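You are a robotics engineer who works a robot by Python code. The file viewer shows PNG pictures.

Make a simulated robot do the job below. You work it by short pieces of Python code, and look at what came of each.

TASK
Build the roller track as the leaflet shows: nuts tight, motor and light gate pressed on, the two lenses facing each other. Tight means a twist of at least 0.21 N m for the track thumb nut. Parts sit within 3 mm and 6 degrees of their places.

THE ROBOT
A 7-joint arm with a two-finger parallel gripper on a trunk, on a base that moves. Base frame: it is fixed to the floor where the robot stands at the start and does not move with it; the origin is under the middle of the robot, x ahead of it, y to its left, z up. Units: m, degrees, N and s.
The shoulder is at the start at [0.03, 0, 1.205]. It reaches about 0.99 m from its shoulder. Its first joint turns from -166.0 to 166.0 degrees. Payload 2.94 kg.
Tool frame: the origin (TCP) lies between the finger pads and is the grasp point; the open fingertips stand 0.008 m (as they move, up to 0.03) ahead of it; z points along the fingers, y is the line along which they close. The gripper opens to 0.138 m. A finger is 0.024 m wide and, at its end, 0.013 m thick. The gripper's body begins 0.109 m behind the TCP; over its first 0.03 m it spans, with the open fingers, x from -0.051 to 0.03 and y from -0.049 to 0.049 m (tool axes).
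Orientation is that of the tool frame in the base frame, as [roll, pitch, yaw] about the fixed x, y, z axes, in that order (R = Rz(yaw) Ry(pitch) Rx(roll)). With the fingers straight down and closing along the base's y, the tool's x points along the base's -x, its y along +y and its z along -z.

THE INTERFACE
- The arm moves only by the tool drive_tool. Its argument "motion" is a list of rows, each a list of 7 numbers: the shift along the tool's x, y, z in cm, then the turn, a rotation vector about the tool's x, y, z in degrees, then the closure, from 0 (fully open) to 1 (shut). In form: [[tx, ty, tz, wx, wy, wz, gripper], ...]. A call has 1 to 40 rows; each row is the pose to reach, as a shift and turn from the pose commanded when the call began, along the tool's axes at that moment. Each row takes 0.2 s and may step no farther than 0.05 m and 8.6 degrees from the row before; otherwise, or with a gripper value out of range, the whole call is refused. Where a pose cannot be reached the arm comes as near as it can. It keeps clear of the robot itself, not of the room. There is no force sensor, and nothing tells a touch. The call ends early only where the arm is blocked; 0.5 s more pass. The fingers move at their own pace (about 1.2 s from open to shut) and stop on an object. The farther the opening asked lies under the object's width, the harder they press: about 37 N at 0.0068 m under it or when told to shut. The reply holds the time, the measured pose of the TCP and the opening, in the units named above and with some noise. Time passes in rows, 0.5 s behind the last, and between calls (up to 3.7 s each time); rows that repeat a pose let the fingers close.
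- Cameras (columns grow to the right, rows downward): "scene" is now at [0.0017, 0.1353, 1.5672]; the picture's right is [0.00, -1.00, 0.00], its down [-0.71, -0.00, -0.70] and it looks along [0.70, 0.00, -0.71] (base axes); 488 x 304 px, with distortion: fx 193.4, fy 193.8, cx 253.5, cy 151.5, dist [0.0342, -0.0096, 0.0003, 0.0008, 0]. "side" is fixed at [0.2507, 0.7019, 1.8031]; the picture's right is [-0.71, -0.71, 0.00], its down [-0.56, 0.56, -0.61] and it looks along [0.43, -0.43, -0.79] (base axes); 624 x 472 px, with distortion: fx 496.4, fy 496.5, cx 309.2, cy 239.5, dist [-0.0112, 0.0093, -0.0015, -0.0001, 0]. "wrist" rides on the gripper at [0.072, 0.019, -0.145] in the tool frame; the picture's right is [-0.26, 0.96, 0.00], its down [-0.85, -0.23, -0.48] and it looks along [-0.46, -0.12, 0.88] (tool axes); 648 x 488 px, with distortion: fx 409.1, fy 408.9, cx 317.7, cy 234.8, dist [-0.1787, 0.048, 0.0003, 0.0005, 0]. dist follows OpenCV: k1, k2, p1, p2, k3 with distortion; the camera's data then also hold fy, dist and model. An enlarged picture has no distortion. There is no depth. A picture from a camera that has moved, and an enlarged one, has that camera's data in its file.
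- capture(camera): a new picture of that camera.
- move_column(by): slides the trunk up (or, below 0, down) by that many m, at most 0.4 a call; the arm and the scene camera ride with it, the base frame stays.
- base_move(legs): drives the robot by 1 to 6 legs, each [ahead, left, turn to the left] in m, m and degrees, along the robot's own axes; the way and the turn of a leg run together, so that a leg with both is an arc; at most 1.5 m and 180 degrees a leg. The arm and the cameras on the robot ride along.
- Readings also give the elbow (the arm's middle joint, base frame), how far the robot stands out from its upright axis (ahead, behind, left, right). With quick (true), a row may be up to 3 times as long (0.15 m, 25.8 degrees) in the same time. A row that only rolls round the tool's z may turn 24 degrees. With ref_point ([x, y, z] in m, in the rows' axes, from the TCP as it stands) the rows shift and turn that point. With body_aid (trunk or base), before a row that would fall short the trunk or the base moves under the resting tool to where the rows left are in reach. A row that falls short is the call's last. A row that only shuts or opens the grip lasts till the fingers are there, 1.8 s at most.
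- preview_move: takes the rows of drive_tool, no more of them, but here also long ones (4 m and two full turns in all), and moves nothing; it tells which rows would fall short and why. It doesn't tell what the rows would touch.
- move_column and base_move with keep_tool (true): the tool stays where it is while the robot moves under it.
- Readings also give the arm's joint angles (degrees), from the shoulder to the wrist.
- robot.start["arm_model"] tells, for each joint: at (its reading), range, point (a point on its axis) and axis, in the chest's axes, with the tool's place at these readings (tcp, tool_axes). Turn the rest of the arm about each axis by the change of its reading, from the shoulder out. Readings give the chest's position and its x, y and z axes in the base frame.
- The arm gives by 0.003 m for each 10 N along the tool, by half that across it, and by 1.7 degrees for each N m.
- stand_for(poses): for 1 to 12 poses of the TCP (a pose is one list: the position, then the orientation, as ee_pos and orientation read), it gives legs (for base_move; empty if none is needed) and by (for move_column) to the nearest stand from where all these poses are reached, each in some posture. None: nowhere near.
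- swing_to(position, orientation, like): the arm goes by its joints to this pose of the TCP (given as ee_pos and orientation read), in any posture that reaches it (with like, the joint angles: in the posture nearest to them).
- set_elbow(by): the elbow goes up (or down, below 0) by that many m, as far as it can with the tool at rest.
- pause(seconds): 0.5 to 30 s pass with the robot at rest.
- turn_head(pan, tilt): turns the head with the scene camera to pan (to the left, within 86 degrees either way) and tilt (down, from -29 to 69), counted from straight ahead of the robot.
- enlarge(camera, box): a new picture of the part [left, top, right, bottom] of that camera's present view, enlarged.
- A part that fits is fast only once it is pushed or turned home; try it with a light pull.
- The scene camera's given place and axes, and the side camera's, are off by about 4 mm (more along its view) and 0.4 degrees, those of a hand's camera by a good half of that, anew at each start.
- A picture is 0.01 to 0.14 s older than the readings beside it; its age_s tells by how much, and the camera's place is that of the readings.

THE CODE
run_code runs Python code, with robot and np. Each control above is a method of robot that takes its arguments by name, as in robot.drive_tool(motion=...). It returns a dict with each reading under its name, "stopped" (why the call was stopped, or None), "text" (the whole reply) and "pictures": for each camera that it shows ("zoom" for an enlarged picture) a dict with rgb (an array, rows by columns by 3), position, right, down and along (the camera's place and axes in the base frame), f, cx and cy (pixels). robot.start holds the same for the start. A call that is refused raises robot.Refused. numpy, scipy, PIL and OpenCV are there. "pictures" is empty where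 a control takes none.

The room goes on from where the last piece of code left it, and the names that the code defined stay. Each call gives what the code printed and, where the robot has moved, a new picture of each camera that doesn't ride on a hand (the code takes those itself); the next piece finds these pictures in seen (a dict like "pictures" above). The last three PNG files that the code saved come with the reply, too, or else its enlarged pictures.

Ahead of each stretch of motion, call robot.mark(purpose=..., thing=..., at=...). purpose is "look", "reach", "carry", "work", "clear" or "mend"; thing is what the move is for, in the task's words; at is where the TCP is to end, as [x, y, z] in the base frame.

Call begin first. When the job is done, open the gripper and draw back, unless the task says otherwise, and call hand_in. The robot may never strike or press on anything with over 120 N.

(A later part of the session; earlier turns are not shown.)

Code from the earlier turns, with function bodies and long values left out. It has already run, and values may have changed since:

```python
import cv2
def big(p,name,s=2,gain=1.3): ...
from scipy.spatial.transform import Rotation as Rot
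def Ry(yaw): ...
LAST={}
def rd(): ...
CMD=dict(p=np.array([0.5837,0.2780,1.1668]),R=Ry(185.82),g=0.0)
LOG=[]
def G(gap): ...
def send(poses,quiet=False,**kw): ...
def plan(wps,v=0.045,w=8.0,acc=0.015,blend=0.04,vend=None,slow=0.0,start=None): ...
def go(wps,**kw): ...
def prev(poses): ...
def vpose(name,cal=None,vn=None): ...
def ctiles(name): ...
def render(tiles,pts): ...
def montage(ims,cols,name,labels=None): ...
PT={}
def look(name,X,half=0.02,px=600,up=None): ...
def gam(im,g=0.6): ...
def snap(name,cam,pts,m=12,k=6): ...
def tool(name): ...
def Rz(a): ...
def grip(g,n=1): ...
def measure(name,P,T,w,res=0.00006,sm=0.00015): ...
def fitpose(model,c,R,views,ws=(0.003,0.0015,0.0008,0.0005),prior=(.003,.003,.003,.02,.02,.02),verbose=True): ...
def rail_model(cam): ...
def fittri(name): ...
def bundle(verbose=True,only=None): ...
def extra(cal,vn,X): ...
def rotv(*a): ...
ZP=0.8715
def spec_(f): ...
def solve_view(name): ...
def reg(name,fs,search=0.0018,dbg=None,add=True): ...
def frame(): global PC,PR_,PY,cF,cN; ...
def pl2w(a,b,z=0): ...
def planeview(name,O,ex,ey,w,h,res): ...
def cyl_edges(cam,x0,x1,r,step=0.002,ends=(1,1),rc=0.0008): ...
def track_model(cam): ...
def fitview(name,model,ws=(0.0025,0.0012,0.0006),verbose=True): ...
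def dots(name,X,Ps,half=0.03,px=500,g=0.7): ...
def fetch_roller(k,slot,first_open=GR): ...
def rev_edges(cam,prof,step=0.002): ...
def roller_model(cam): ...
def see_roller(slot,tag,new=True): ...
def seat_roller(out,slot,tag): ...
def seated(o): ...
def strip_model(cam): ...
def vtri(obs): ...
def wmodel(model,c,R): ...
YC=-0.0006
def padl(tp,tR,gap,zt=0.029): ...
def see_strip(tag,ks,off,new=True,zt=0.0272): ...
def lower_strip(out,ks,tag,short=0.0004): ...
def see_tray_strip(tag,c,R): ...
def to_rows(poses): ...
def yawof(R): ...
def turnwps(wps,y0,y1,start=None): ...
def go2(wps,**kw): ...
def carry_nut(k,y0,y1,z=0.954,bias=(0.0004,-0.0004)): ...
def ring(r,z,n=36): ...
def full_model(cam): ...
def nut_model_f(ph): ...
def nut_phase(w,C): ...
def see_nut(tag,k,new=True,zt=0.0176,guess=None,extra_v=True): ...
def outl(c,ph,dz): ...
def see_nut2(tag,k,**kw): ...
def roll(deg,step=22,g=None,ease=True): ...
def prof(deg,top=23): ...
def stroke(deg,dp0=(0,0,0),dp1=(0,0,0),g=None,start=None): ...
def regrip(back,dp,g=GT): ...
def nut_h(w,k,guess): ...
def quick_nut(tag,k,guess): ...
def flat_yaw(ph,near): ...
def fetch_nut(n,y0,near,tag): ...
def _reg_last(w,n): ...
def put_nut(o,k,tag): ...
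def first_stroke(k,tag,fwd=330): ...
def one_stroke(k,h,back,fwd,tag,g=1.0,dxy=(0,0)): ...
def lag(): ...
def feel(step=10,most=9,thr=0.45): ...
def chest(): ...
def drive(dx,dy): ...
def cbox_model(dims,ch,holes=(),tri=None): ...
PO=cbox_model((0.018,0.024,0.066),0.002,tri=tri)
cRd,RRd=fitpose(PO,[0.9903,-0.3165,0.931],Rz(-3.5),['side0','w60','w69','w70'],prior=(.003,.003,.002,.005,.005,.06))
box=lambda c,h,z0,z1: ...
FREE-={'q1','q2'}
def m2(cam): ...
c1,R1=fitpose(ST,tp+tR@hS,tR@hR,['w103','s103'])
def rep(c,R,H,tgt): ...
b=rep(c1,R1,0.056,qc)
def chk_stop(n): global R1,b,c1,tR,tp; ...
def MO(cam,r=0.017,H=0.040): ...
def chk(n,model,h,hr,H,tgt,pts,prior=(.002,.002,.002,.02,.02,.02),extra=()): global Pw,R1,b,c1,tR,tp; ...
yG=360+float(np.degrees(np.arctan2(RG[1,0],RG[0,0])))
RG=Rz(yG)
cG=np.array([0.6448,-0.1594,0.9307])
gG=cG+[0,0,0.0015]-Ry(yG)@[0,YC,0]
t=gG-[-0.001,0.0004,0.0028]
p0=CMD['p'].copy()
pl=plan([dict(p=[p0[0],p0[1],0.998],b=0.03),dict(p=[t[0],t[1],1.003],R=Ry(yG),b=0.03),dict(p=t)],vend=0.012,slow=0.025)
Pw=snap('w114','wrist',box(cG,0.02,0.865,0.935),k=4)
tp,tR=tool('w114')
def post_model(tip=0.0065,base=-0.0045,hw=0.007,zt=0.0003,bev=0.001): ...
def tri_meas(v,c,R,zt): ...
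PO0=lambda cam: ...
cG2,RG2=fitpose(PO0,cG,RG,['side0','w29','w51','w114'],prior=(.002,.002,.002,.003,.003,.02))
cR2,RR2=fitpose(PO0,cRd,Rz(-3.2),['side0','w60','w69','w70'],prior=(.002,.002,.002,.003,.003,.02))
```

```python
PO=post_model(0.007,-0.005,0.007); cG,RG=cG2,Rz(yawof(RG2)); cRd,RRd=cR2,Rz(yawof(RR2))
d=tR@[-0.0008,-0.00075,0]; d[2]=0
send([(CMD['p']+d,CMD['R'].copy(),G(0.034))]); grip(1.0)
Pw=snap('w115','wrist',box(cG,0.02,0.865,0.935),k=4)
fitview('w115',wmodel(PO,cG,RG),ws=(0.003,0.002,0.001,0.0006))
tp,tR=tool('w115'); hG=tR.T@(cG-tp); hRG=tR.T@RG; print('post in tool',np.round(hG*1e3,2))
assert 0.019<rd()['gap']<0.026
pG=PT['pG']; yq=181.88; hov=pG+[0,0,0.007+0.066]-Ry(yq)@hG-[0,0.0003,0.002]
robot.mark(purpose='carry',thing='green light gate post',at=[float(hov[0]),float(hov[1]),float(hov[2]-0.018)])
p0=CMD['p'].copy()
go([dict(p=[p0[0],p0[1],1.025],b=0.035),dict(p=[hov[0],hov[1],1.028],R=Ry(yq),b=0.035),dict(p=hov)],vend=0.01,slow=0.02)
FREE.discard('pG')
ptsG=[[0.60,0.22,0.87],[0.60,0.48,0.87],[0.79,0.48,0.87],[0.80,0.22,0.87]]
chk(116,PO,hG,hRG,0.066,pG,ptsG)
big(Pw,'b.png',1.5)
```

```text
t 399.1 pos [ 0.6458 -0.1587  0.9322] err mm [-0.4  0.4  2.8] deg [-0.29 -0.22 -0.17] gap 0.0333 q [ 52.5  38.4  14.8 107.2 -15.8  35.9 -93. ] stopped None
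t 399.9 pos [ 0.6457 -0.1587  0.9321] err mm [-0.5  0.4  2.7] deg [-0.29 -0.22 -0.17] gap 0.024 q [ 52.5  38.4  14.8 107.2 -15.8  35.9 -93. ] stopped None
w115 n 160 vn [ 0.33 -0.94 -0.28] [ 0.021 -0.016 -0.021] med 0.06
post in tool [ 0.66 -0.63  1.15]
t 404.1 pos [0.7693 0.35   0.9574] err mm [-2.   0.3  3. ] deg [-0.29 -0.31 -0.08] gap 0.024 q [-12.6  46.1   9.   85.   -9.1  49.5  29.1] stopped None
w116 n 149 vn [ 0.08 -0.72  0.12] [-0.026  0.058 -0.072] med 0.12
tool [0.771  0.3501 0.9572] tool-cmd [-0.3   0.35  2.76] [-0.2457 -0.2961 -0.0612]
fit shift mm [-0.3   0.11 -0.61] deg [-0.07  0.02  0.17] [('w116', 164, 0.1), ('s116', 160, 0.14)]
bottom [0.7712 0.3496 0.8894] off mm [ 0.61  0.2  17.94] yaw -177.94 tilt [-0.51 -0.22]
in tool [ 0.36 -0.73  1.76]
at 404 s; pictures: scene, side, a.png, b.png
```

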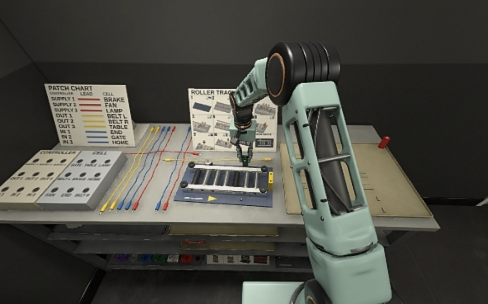

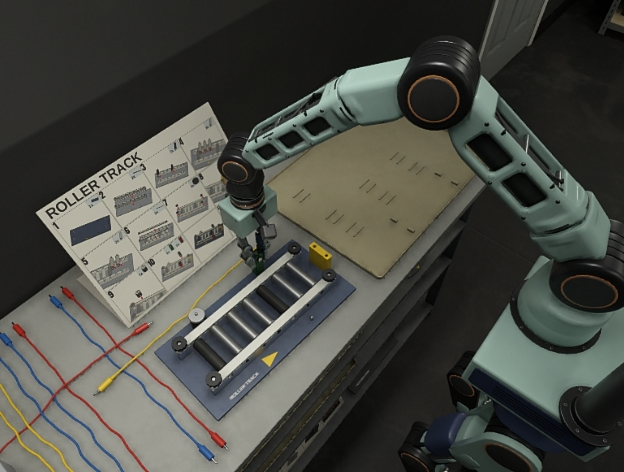

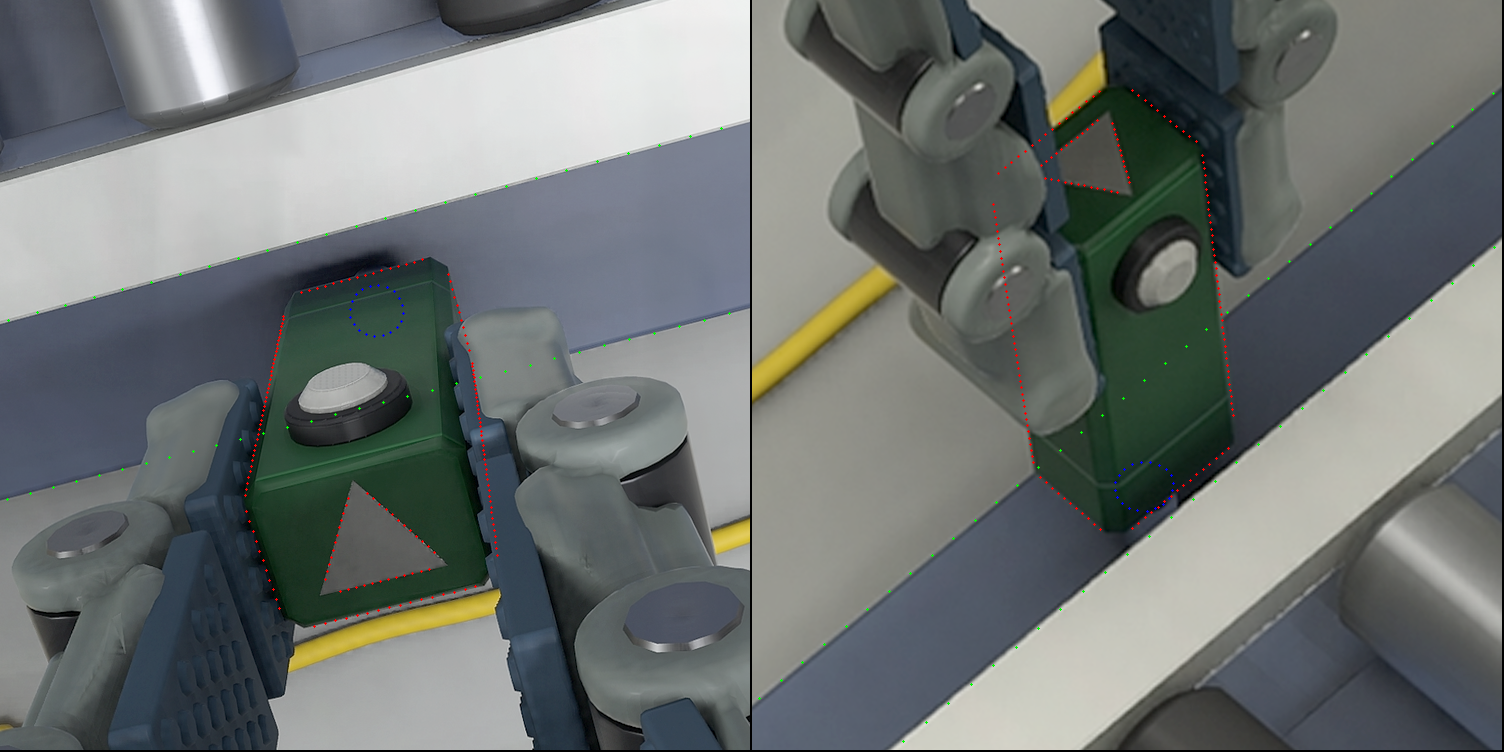

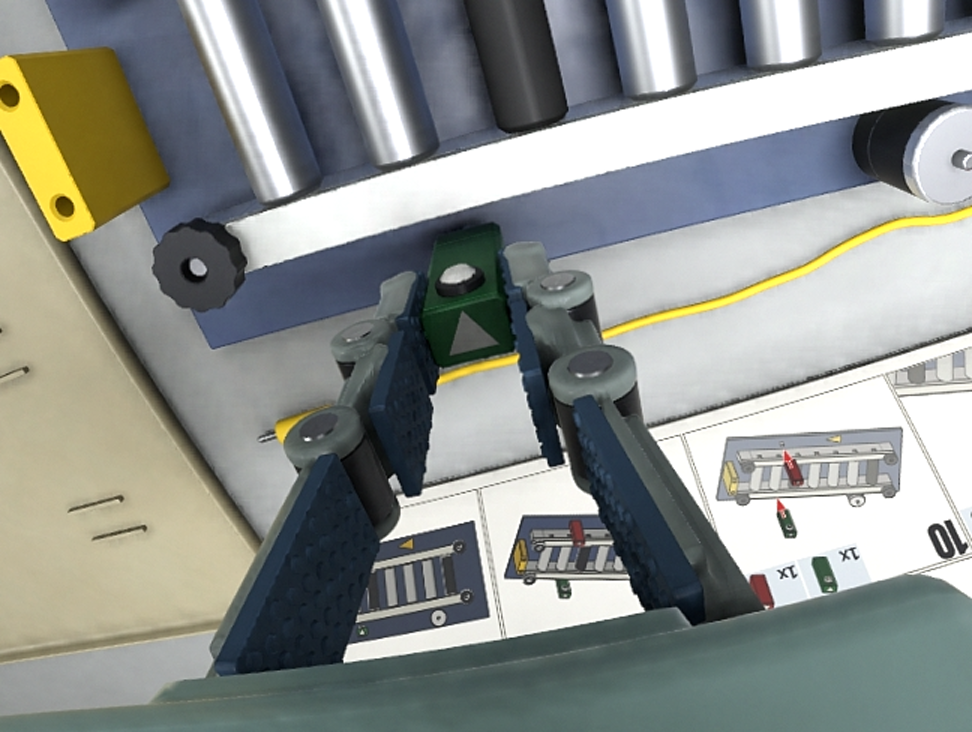

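```python
hG=tR.T@(c1-tp); hRG=tR.T@R1
p1=CMD['p']-(b-pG)*[1,1,0]
go([dict(p=p1-[0,0,0.004],b=0.0015),dict(p=p1-[0,0,0.011])],v=0.004)
chk(117,PO,hG,hRG,0.066,pG,ptsG)
```

```text
t 405.0 pos [0.7703 0.3495 0.9445] err mm [-0.4 -0.   1.1] deg [-0.29 -0.31 -0.08] gap 0.024 q [-12.6  47.1   8.8  85.3  -9.2  48.2  29.1] stopped None
w117 n 148 vn [-0.25 -0.63 -0.3 ] [-0.004  0.014 -0.069] med 0.06
tool [0.7706 0.3497 0.9463] tool-cmd [-0.03  0.17  2.82] [-0.2762 -0.3209 -0.0754]
fit shift mm [-0.1   0.16 -0.28] deg [ 0.11  0.3  -0.11] [('w117', 152, 0.06), ('s117', 144, 0.13)]
bottom [0.7714 0.3489 0.8782] off mm [ 0.75 -0.48  6.72] yaw -178.07 tilt [-0.84 -0.09]
in tool [ 0.26 -0.89  2.04]
at 405 s; pictures: scene, side, a.png
```

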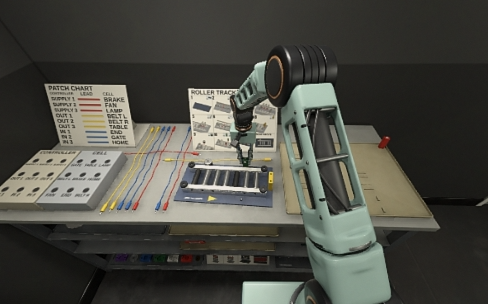

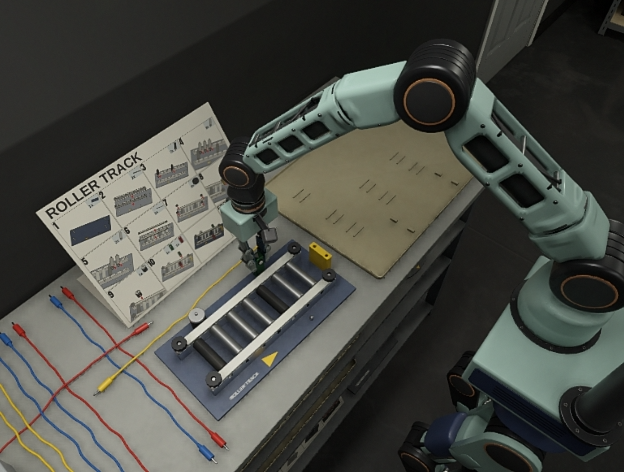

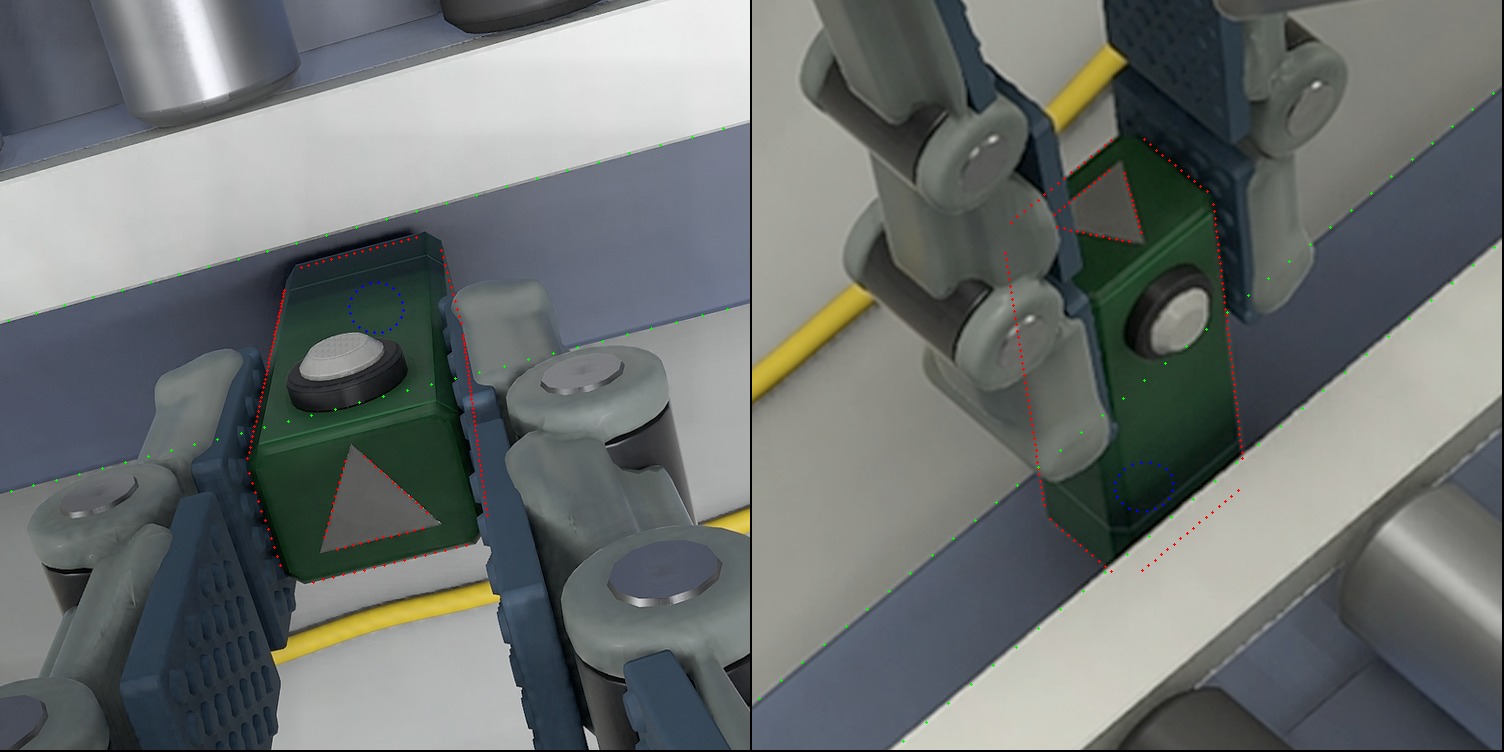

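```python
p1=CMD['p']+[-0.0002,0.0002,0]; zG0=p1[2]-(b[2]-ZP)
robot.mark(purpose='work',thing='green light gate post',at=[float(p1[0]),float(p1[1]),float(zG0)])
pl=plan([dict(p=[p1[0],p1[1],zG0-0.0105])],v=0.003); send(pl+[pl[-1]])
chk(118,PO,hG,hRG,0.066,pG,ptsG,prior=(.002,.002,.002,.01,.01,.02))
```

```text
t 406.5 pos [0.7703 0.3499 0.937 ] err mm [-0.2  0.2 10.8] deg [-0.39 -0.41 -0.28] gap 0.024 q [-12.9  48.3   8.6  84.6  -9.3  47.8  29.2] stopped None
w118 n 151 vn [-0.19 -0.34 -0.72] [-0.029  0.023 -0.092] med 0.06
tool [0.7707 0.3497 0.9385] tool-cmd [ 0.25 -0.02 12.32] [-0.3161 -0.3671 -0.1005]
fit shift mm [-0.79  0.2  -1.12] deg [-0.18 -1.21  0.07] [('w118', 163, 0.09), ('s118', 132, 0.18)]
bottom [0.7705 0.3491 0.8697] off mm [-0.16 -0.26 -1.84] yaw -177.91 tilt [ 0.63 -0.29]
in tool [-0.43 -0.92  2.88]
at 407 s; pictures: scene, side, a.png
```

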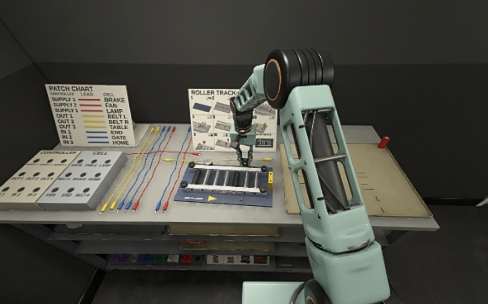

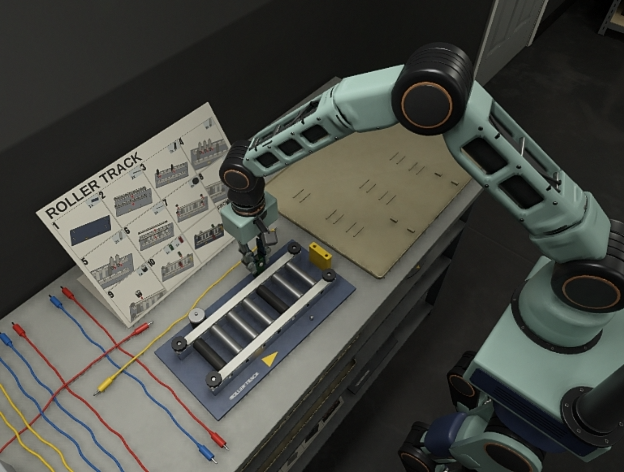

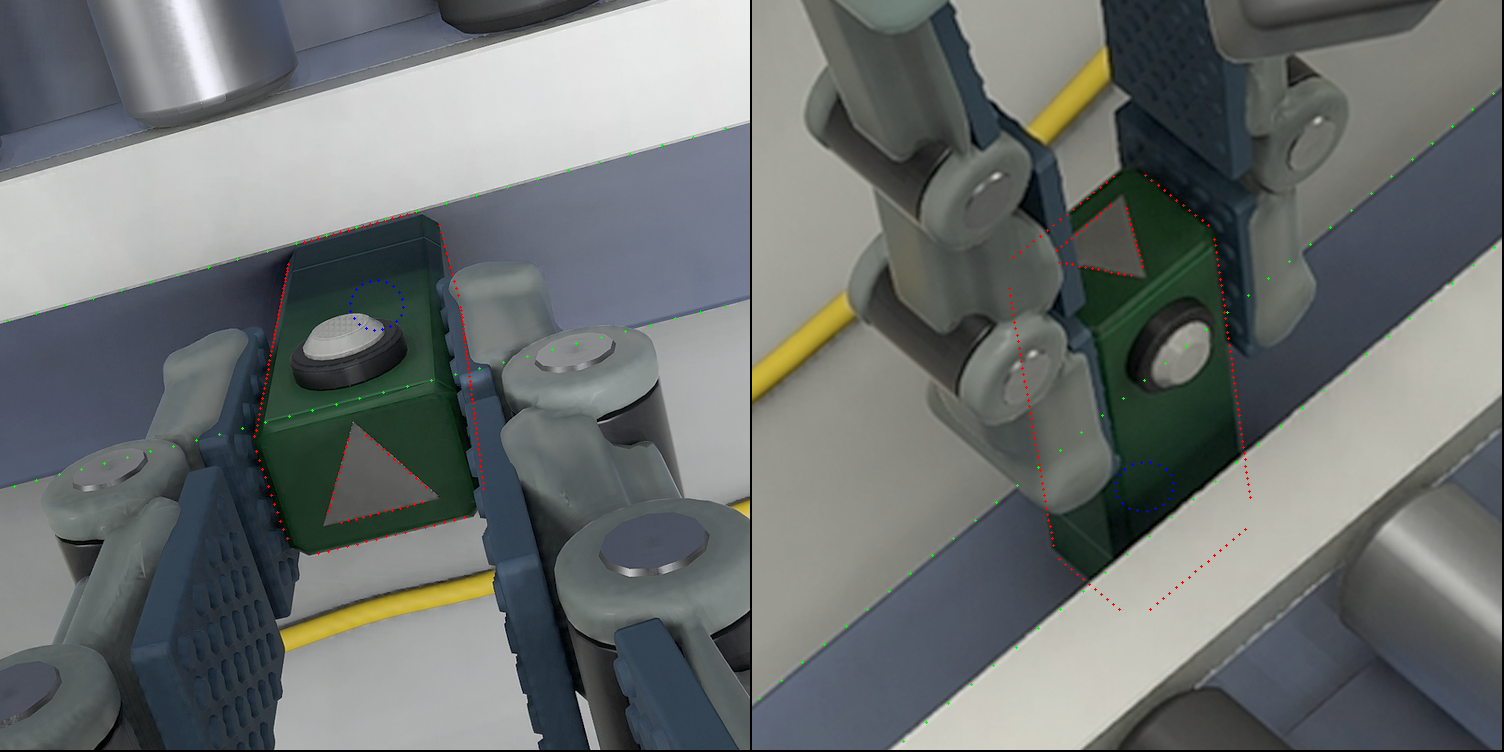

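```python
zs=tp[2]; pp=CMD['p'].copy()
pl=plan([dict(p=[pp[0],pp[1],zs-0.0028+0.0021])],v=0.004); send(pl+[pl[-1]])
chk(119,PO,hG,hRG,0.066,pG,ptsG,prior=(.002,.002,.002,.01,.01,.02)); print('rise mm',(tp[2]-zs)*1e3)
X=np.r_[pG[:2],0.9375]
ims=[gam(look(v,X,0.02,450)[0],0.7) for v in ('s118','s119')]
for im in ims: cv2.line(im,(0,225),(449,225),(255,0,0),1); cv2.line(im,(225,0),(225,449),(255,0,0),1)
montage(ims,2,'b.png')
```

```text
t 407.4 pos [0.7703 0.3499 0.9371] err mm [-0.2  0.2 -0.7] deg [-0.19 -0.31 -0.18] gap 0.024 q [-12.8  47.8   8.6  85.3  -9.2  47.5  29.2] stopped None
w119 n 150 vn [-0.21 -0.3  -0.69] [-0.034  0.022 -0.102] med 0.06
tool [0.7708 0.3497 0.9385] tool-cmd [ 0.28 -0.03  0.69] [-0.3115 -0.365  -0.0946]
fit shift mm [-0.66  0.11 -0.86] deg [-0.11 -1.2   0.02] [('w119', 163, 0.09), ('s119', 131, 0.21)]
bottom [0.7704 0.3491 0.8699] off mm [-0.25 -0.26 -1.59] yaw -177.95 tilt [ 0.62 -0.22]
in tool [-0.3  -0.84  2.62]
rise mm -0.014566579466412932
at 407 s; pictures: scene, side, a.png, b.png
```

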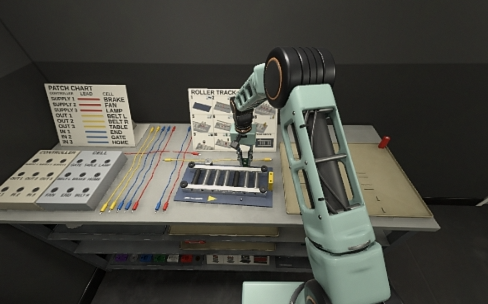

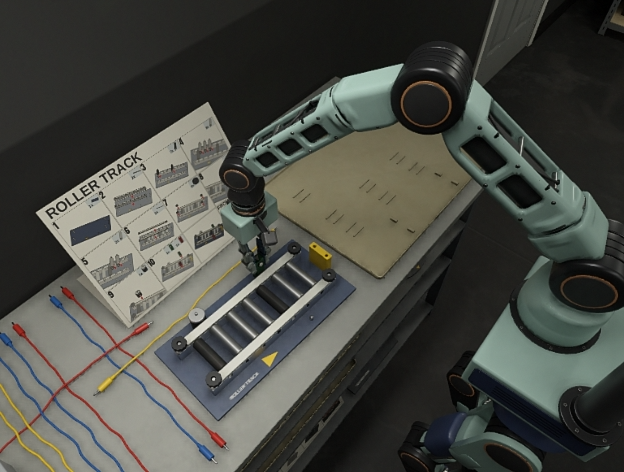

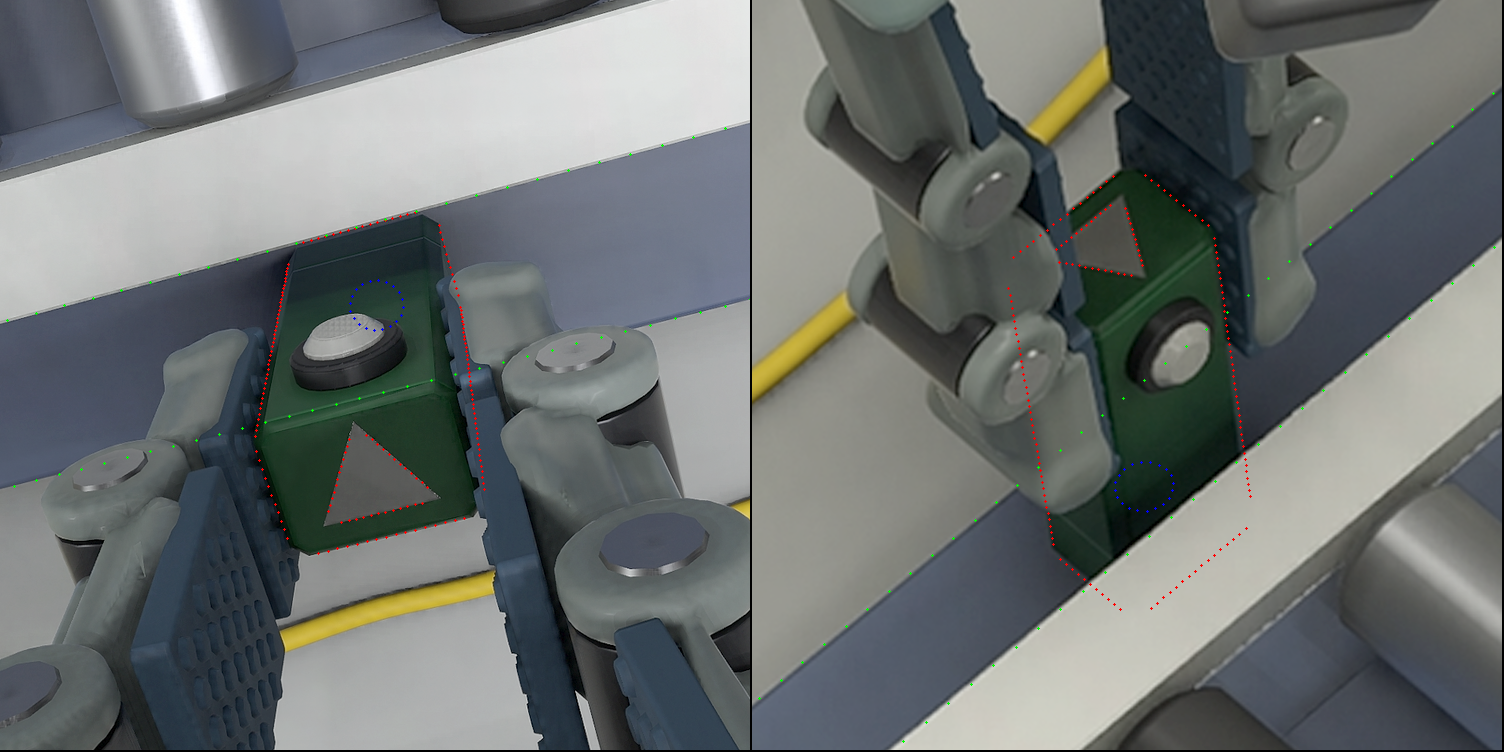

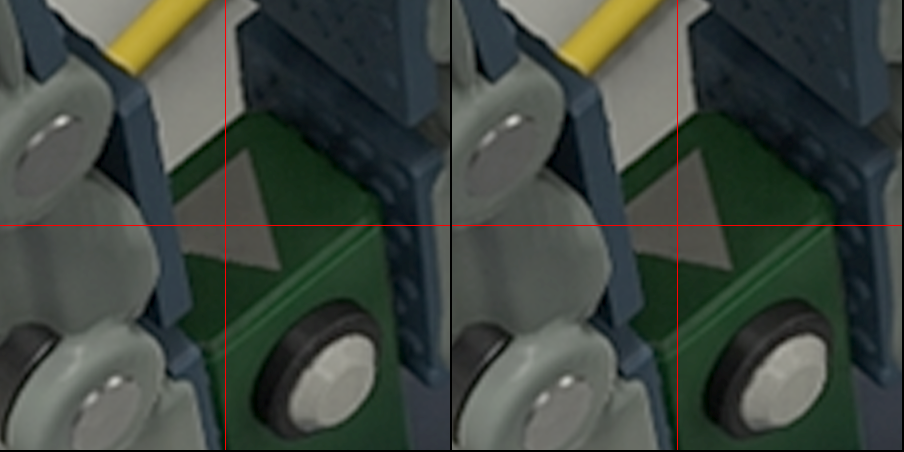

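```python
yR=180+yawof(RRd); print(yR)
print(robot.stand_for(poses=[[0.991,-0.316,0.932,180,0,yR],[0.991,-0.316,1.01,180,0,yR],[0.6087,0.3441,0.938,180,0,-178.1],[0.6087,0.3441,1.02,180,0,-178.1]])['text'])
p0=CMD['p'].copy()
robot.mark(purpose='clear',thing='green light gate post',at=[float(p0[0]),float(p0[1]),1.01])
send([(p0-[0,0,0.002],CMD['R'].copy(),CMD['g'])]+[(p0-[0,0,0.002],CMD['R'].copy(),G(0.044))]*4)
go([dict(p=[p0[0],p0[1],1.01])],v=0.035)
gR=cRd+[0,0,0.0015]-Ry(yR)@[0,YC,0]
robot.mark(purpose='reach',thing='red light gate post',at=[float(x) for x in gR])
c0,h0=chest(); drive(0.267-c0[0],-0.283-c0[1])
c0,h0=chest(); sh=c0[:2]+0.03*np.array([np.cos(np.radians(h0)),np.sin(np.radians(h0))]); print(np.linalg.norm(cRd[:2]-sh),np.linalg.norm(PT['pR'][:2]-sh))
t=gR-[0.0005,-0.0003,0.001]
pl=plan([dict(p=[t[0],t[1],1.005],R=Ry(yR),b=0.03),dict(p=t+[0,0,0.034])]); prev(pl)
prev(plan([dict(p=t,R=Ry(yR),b=0),dict(p=[t[0],t[1],1.0],b=0),dict(p=[0.6087,0.3441,1.025],R=Ry(181.88),b=0),dict(p=[0.6087,0.3441,0.926])],v=0.05,acc=0.05))
```

```text
176.60665190754193
legs: None
by: None
t 408.9 pos [0.7686 0.3493 0.936 ] err mm [-1.9 -0.4  0.2] deg [-0.19 -0.31 -0.18] gap 0.0437 q [-12.9  47.8   8.6  85.4  -9.2  47.3  29.3] stopped None
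t 410.1 pos [0.7687 0.3507 1.0116] err mm [-1.8  1.   1.6] deg [-0.18 -0.51 -0.18] gap 0.0437 q [-12.4  41.    9.3  84.1  -7.9  55.3  28.4] stopped None
base [ 0.2653 -0.2717  1.2045] 5.900441937993011 stopped None err [-2.3 -1.3  0.9] room to bench 0.02886154488000009
0.6973676254341803 0.6882482792407221
every row is in reach
every row is in reach
at 414 s; pictures: scene, side
```

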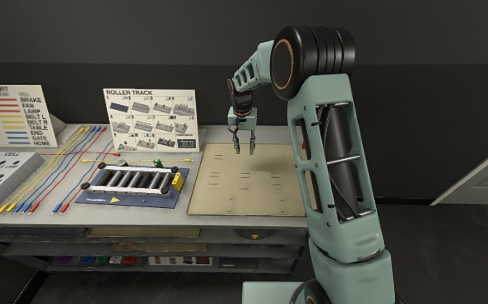

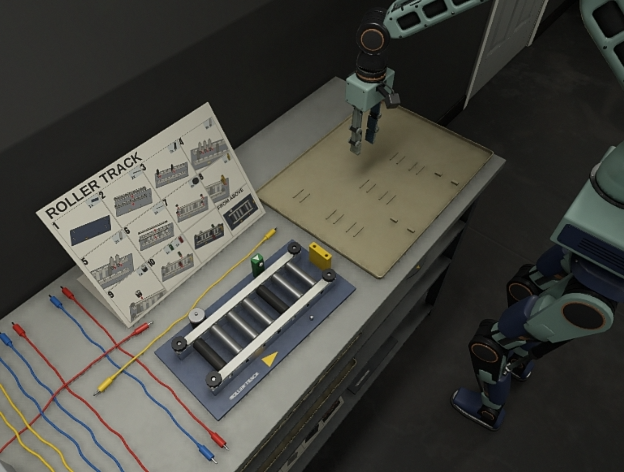

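```python
pl=plan([dict(p=[t[0],t[1],1.0],R=Ry(yR),b=0.025),dict(p=t)],vend=0.012,slow=0.03); send(pl)
Pw=snap('w120','wrist',box(cRd,0.02,0.865,0.935),k=4)
fitview('w120',wmodel(PO,cRd,RRd),ws=(0.004,0.002,0.001,0.0006))
tp,tR=tool('w120'); print('tool',tp,'tool-cmd',np.round((tp-CMD['p'])*1e3,2),Rot.from_matrix(tR@CMD['R'].T).as_rotvec(degrees=True))
print('post in tool',np.round(tR.T@(cRd-tp)*1e3,2))
big(Pw,'a.png',1.5)
montage([dots('w120',cRd-[0,0,.025],[wmodel(PO,cRd,RRd)(vpose('w120')[0])[0]],half=0.04,px=700)],1,'b.png')
```

```text
t 417.1 pos [ 0.9891 -0.3185  0.9351] err mm [-1.3 -3.1  3.7] deg [-0.23 -0.49 -0.11] gap 0.0437 q [11.7 71.   5.8 38.2 -6.  70.5  1.5] stopped None
w120 n 169 vn [ 0.78 -0.53  0.21] [ 0.02   0.018 -0.001] med 0.0
tool [ 0.9897 -0.3178  0.9367] tool-cmd [-0.7  -2.41  5.27] [-0.2247 -0.4369 -0.0567]
post in tool [-1.03  1.6   5.78]
at 417 s; pictures: scene, side, a.png, b.png
```

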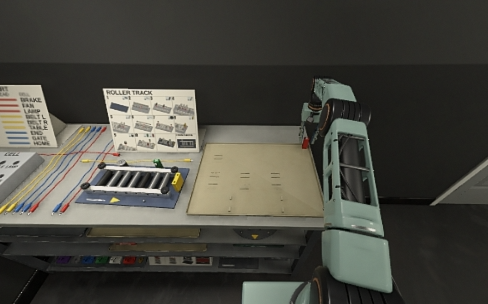

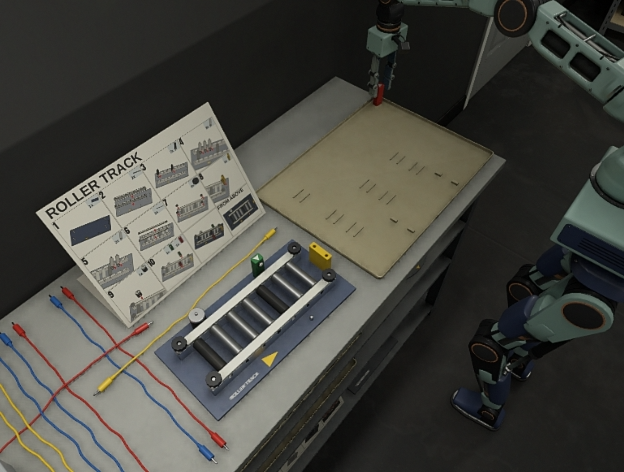

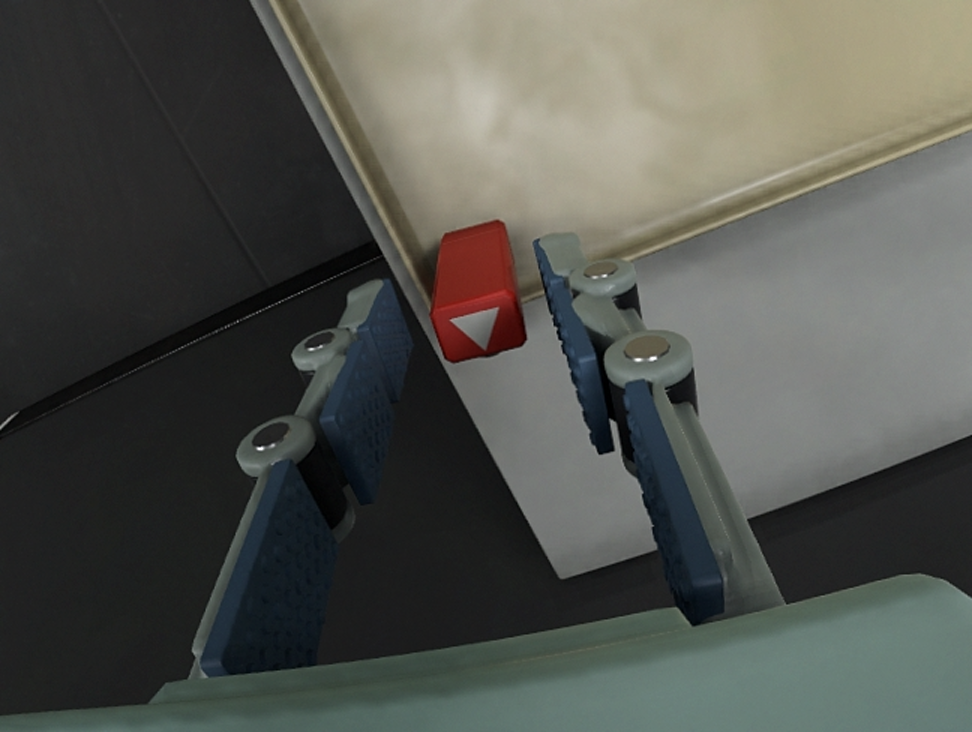

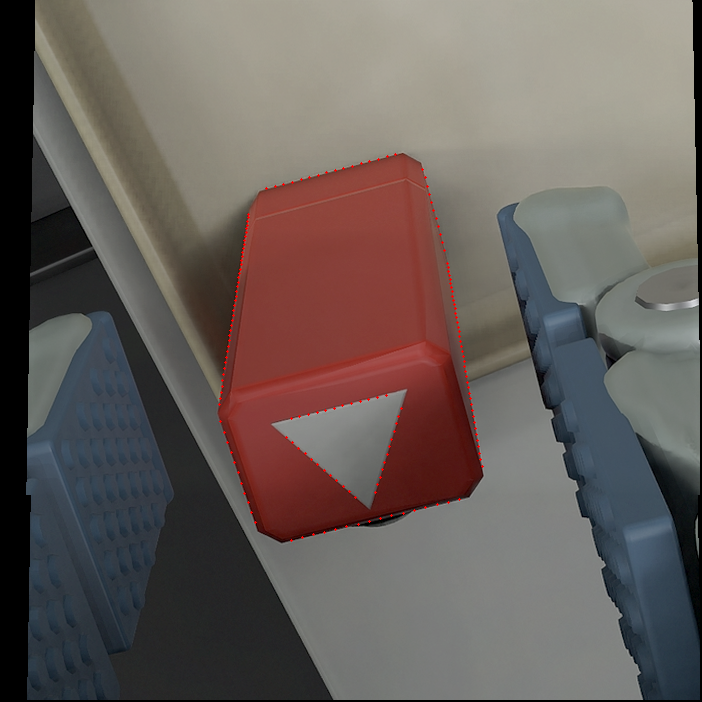

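```python
d=tR@[-0.001,0.0021,0.0038]
go([dict(p=CMD['p']+d,g=G(0.036))],v=0.004); grip(1.0)
Pw=snap('w121','wrist',box(cRd,0.02,0.865,0.935),k=4)
fitview('w121',wmodel(PO,cRd,RRd),ws=(0.003,0.002,0.001,0.0006))
tp,tR=tool('w121'); hRd=tR.T@(cRd-tp); hRR=tR.T@RRd; print('post in tool',np.round(hRd*1e3,2))
assert 0.019<rd()['gap']<0.026
pR=PT['pR']; yq=181.88; hov=pR+[0,0,0.008+0.066]-Ry(yq)@hRd-[0,0,0.002]
robot.mark(purpose='carry',thing='red light gate post',at=[float(hov[0]),float(hov[1]),float(hov[2]-0.018)])
p0=CMD['p'].copy()
pl=plan([dict(p=[p0[0],p0[1],1.005],b=0.035),dict(p=[hov[0],hov[1],1.03],R=Ry(yq),b=0.035),dict(p=hov)],vend=0.01,slow=0.02); prev(pl); send(pl)
ptsR=[[0.58,0.22,0.87],[0.58,0.48,0.87],[0.79,0.48,0.87],[0.80,0.22,0.87]]
FREE.discard('pR')
chk(122,PO,hRd,hRR,0.066,pR,ptsR)
big(Pw,'b.png',1.5)
```

```text
t 417.7 pos [ 0.9902 -0.3154  0.9319] err mm [-1.4 -2.   4.3] deg [-0.23 -0.49 -0.11] gap 0.0356 q [11.6 71.5  5.8 37.9 -6.  70.3  1.6] stopped None
t 418.5 pos [ 0.9903 -0.3154  0.9318] err mm [-1.3 -2.   4.2] deg [-0.23 -0.49 -0.11] gap 0.0239 q [11.6 71.5  5.7 37.9 -6.  70.3  1.6] stopped None
w121 n 149 vn [0.52 0.71 0.11] [-0.014 -0.017 -0.019] med 0.06
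post in tool [-0.08 -0.59  0.75]
every row is in reach
t 423.8 pos [0.6062 0.3433 0.952 ] err mm [-2.4 -1.4 -3.1] deg [ 0.1  -0.1  -0.18] gap 0.0239 q [-54.   68.5   8.9  40.9  -8.9  71.   64.4] stopped None
w122 n 231 vn [0.16 0.29 1.26] [ 0.137 -0.087 -0.037] med 0.18
tool [0.609  0.3457 0.9527] tool-cmd [ 0.46  1.08 -2.32] [-0.0109  0.0018 -0.1197]
fit shift mm [ 0.01 -0.04 -0.09] deg [ 0.   -0.1  -0.52] [('w122', 167, 0.05), ('s122', 163, 0.08)]
bottom [0.6087 0.3454 0.8859] off mm [-0.01  1.34 14.39] yaw 1.29 tilt [ 0.41 -0.26]
in tool [-0.09 -0.64  0.84]
at 424 s; pictures: scene, side, a.png, b.png
```

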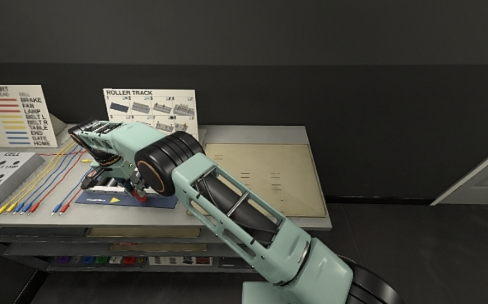

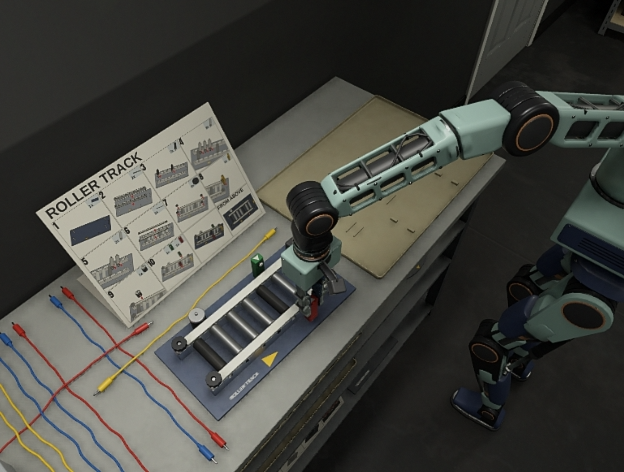

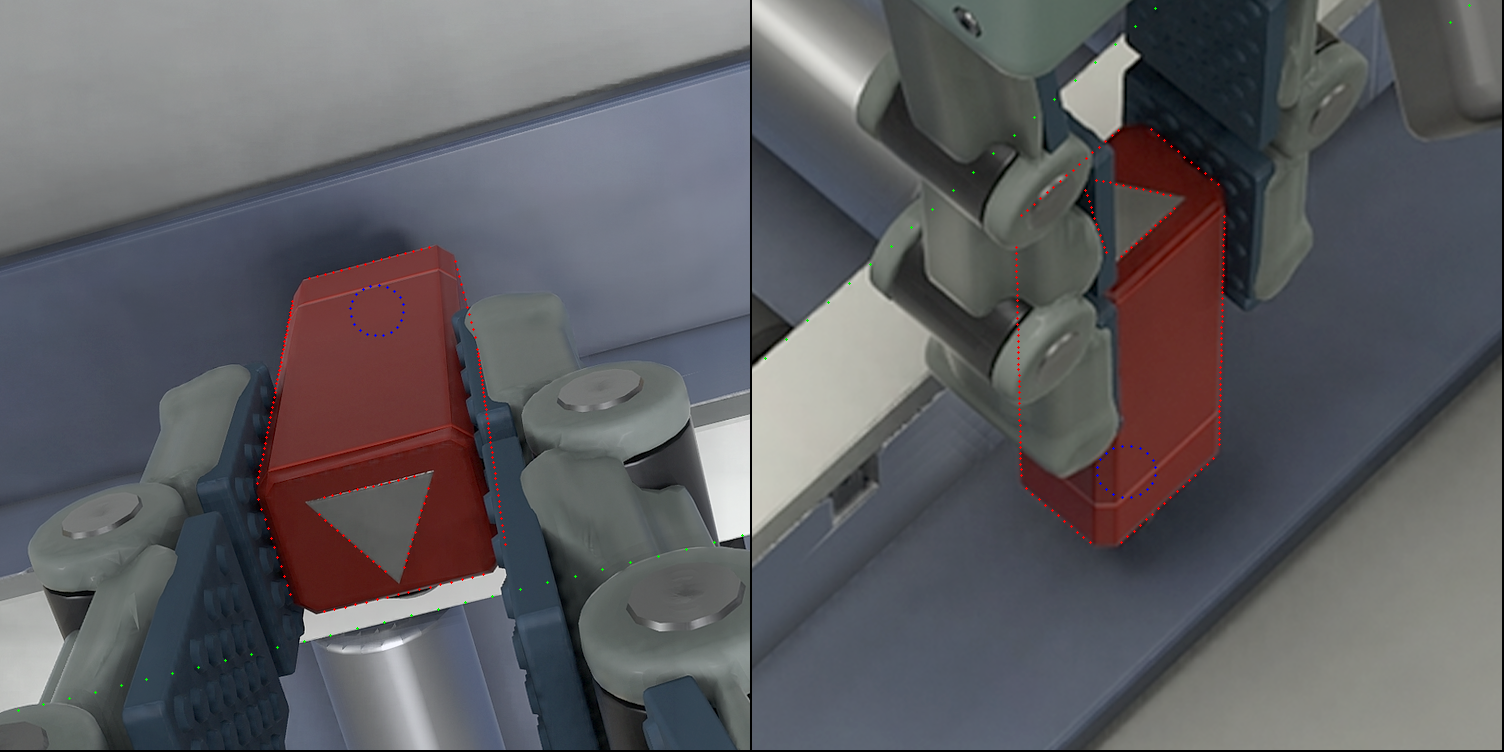

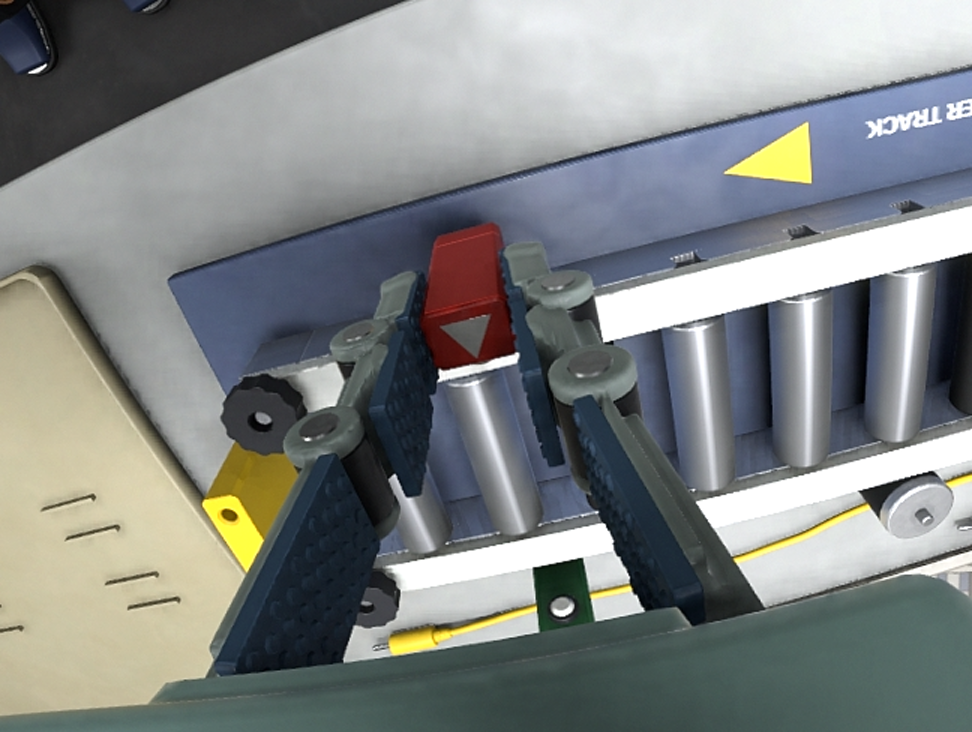

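```python
hRd=tR.T@(c1-tp); hRR=tR.T@R1
p1=CMD['p']-(b-pR)*[1,1,0]
go([dict(p=p1-[0,0,0.0012],R=Rz(0.5)@CMD['R'],b=0.0008),dict(p=p1-[0,0,0.0076])],v=0.003)
chk(123,PO,hRd,hRR,0.066,pR,ptsR)
```

```text
t 425.1 pos [0.6087 0.3424 0.9466] err mm [ 0.1 -0.9 -0.9] deg [-0.19 -0.21 -0.18] gap 0.0239 q [-54.   68.8   8.9  41.3  -9.   70.5  63.9] stopped None
w123 n 191 vn [0.54 0.03 0.01] [ 0.011 -0.033 -0.151] med 0.12
tool [0.6093 0.3439 0.9465] tool-cmd [ 0.68  0.57 -0.95] [-0.3192 -0.1614 -0.1676]
fit shift mm [0.04 0.   0.1 ] deg [-0.03  0.06 -0.21] [('w123', 166, 0.09), ('s123', 162, 0.1)]
bottom [0.609  0.3432 0.8798] off mm [ 0.37 -0.91  8.26] yaw 1.53 tilt [0.31 0.08]
in tool [-0.12 -0.63  0.75]
at 425 s; pictures: scene, side, a.png
```

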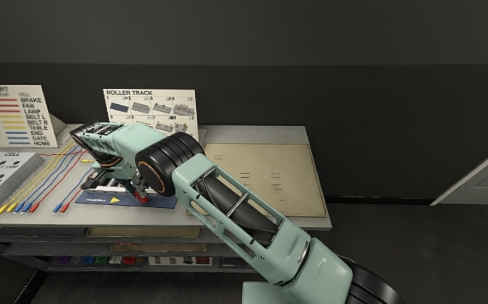

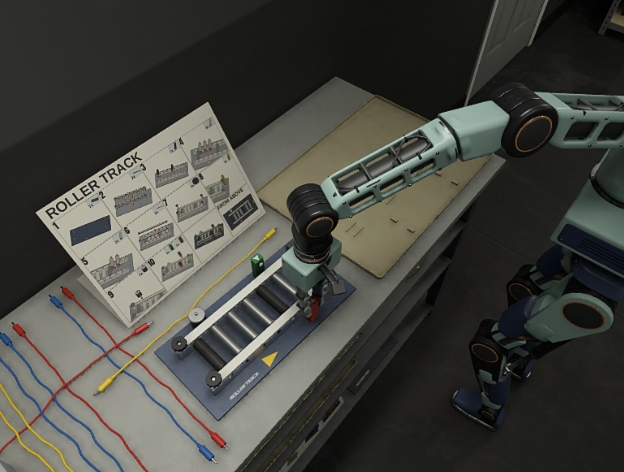

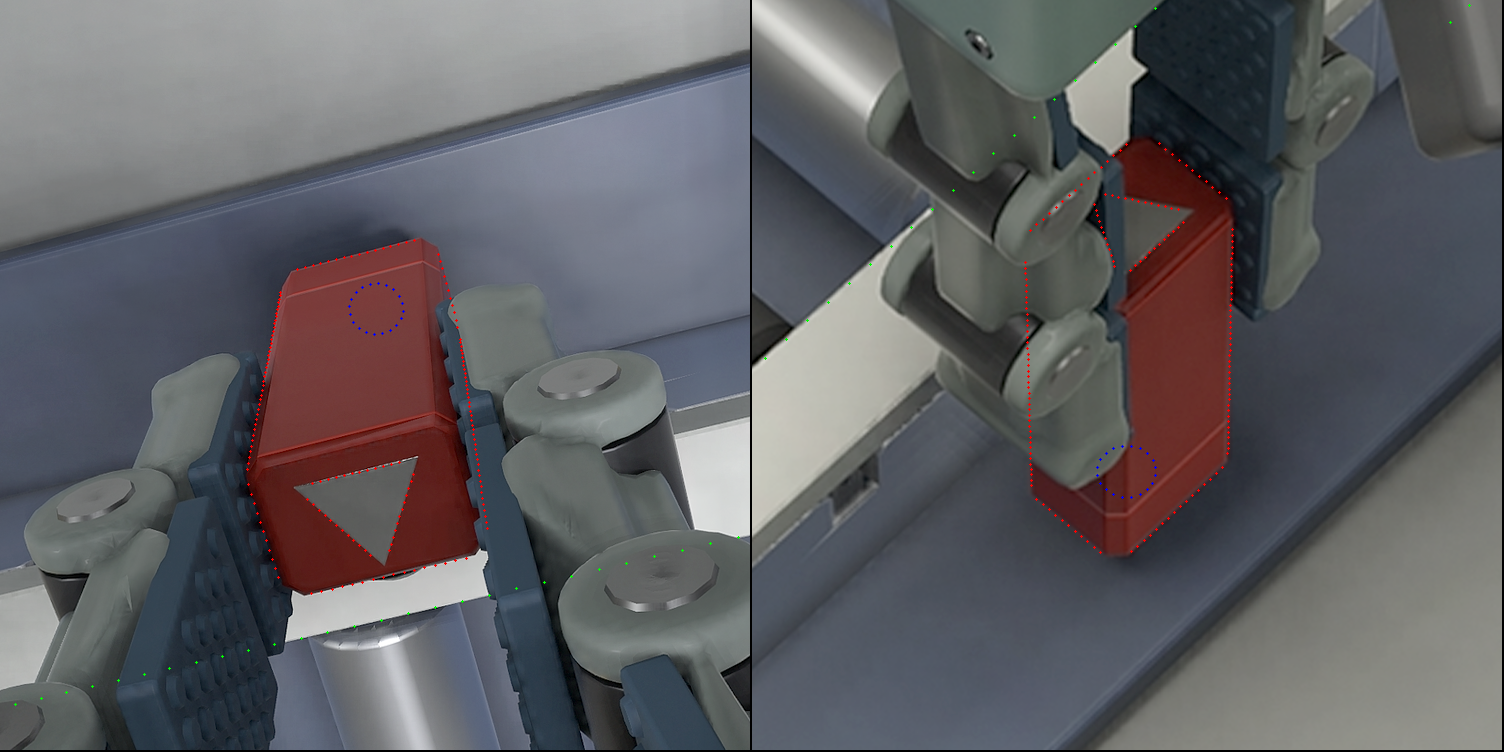

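```python
p1=CMD['p']+[-0.0003,0.0007,0]
go([dict(p=p1-[0,0,0.0008],b=0.0005),dict(p=p1-[0,0,0.004])],v=0.003)
chk(124,PO,hRd,hRR,0.066,pR,ptsR)
```

```text
t 425.7 pos [0.6088 0.3438 0.941 ] err mm [ 0.5 -0.2 -2.5] deg [-0.3  -0.11 -0.18] gap 0.0239 q [-54.   69.4   8.8  40.9  -9.   70.3  64. ] stopped None
w124 n 197 vn [-0.02 -1.07 -0.42] [ 0.081 -0.048 -0.017] med 0.12
tool [0.6092 0.3444 0.9414] tool-cmd [ 0.89  0.41 -2.09] [-0.4003 -0.0749 -0.1485]
fit shift mm [-0.2   0.08  0.5 ] deg [0.01 0.01 0.11] [('w124', 163, 0.07), ('s124', 166, 0.06)]
bottom [0.6087 0.3437 0.875 ] off mm [ 0.02 -0.35  3.54] yaw 1.87 tilt [0.35 0.12]
in tool [ 0.11 -0.56  0.34]
at 426 s; pictures: scene, side, a.png
```

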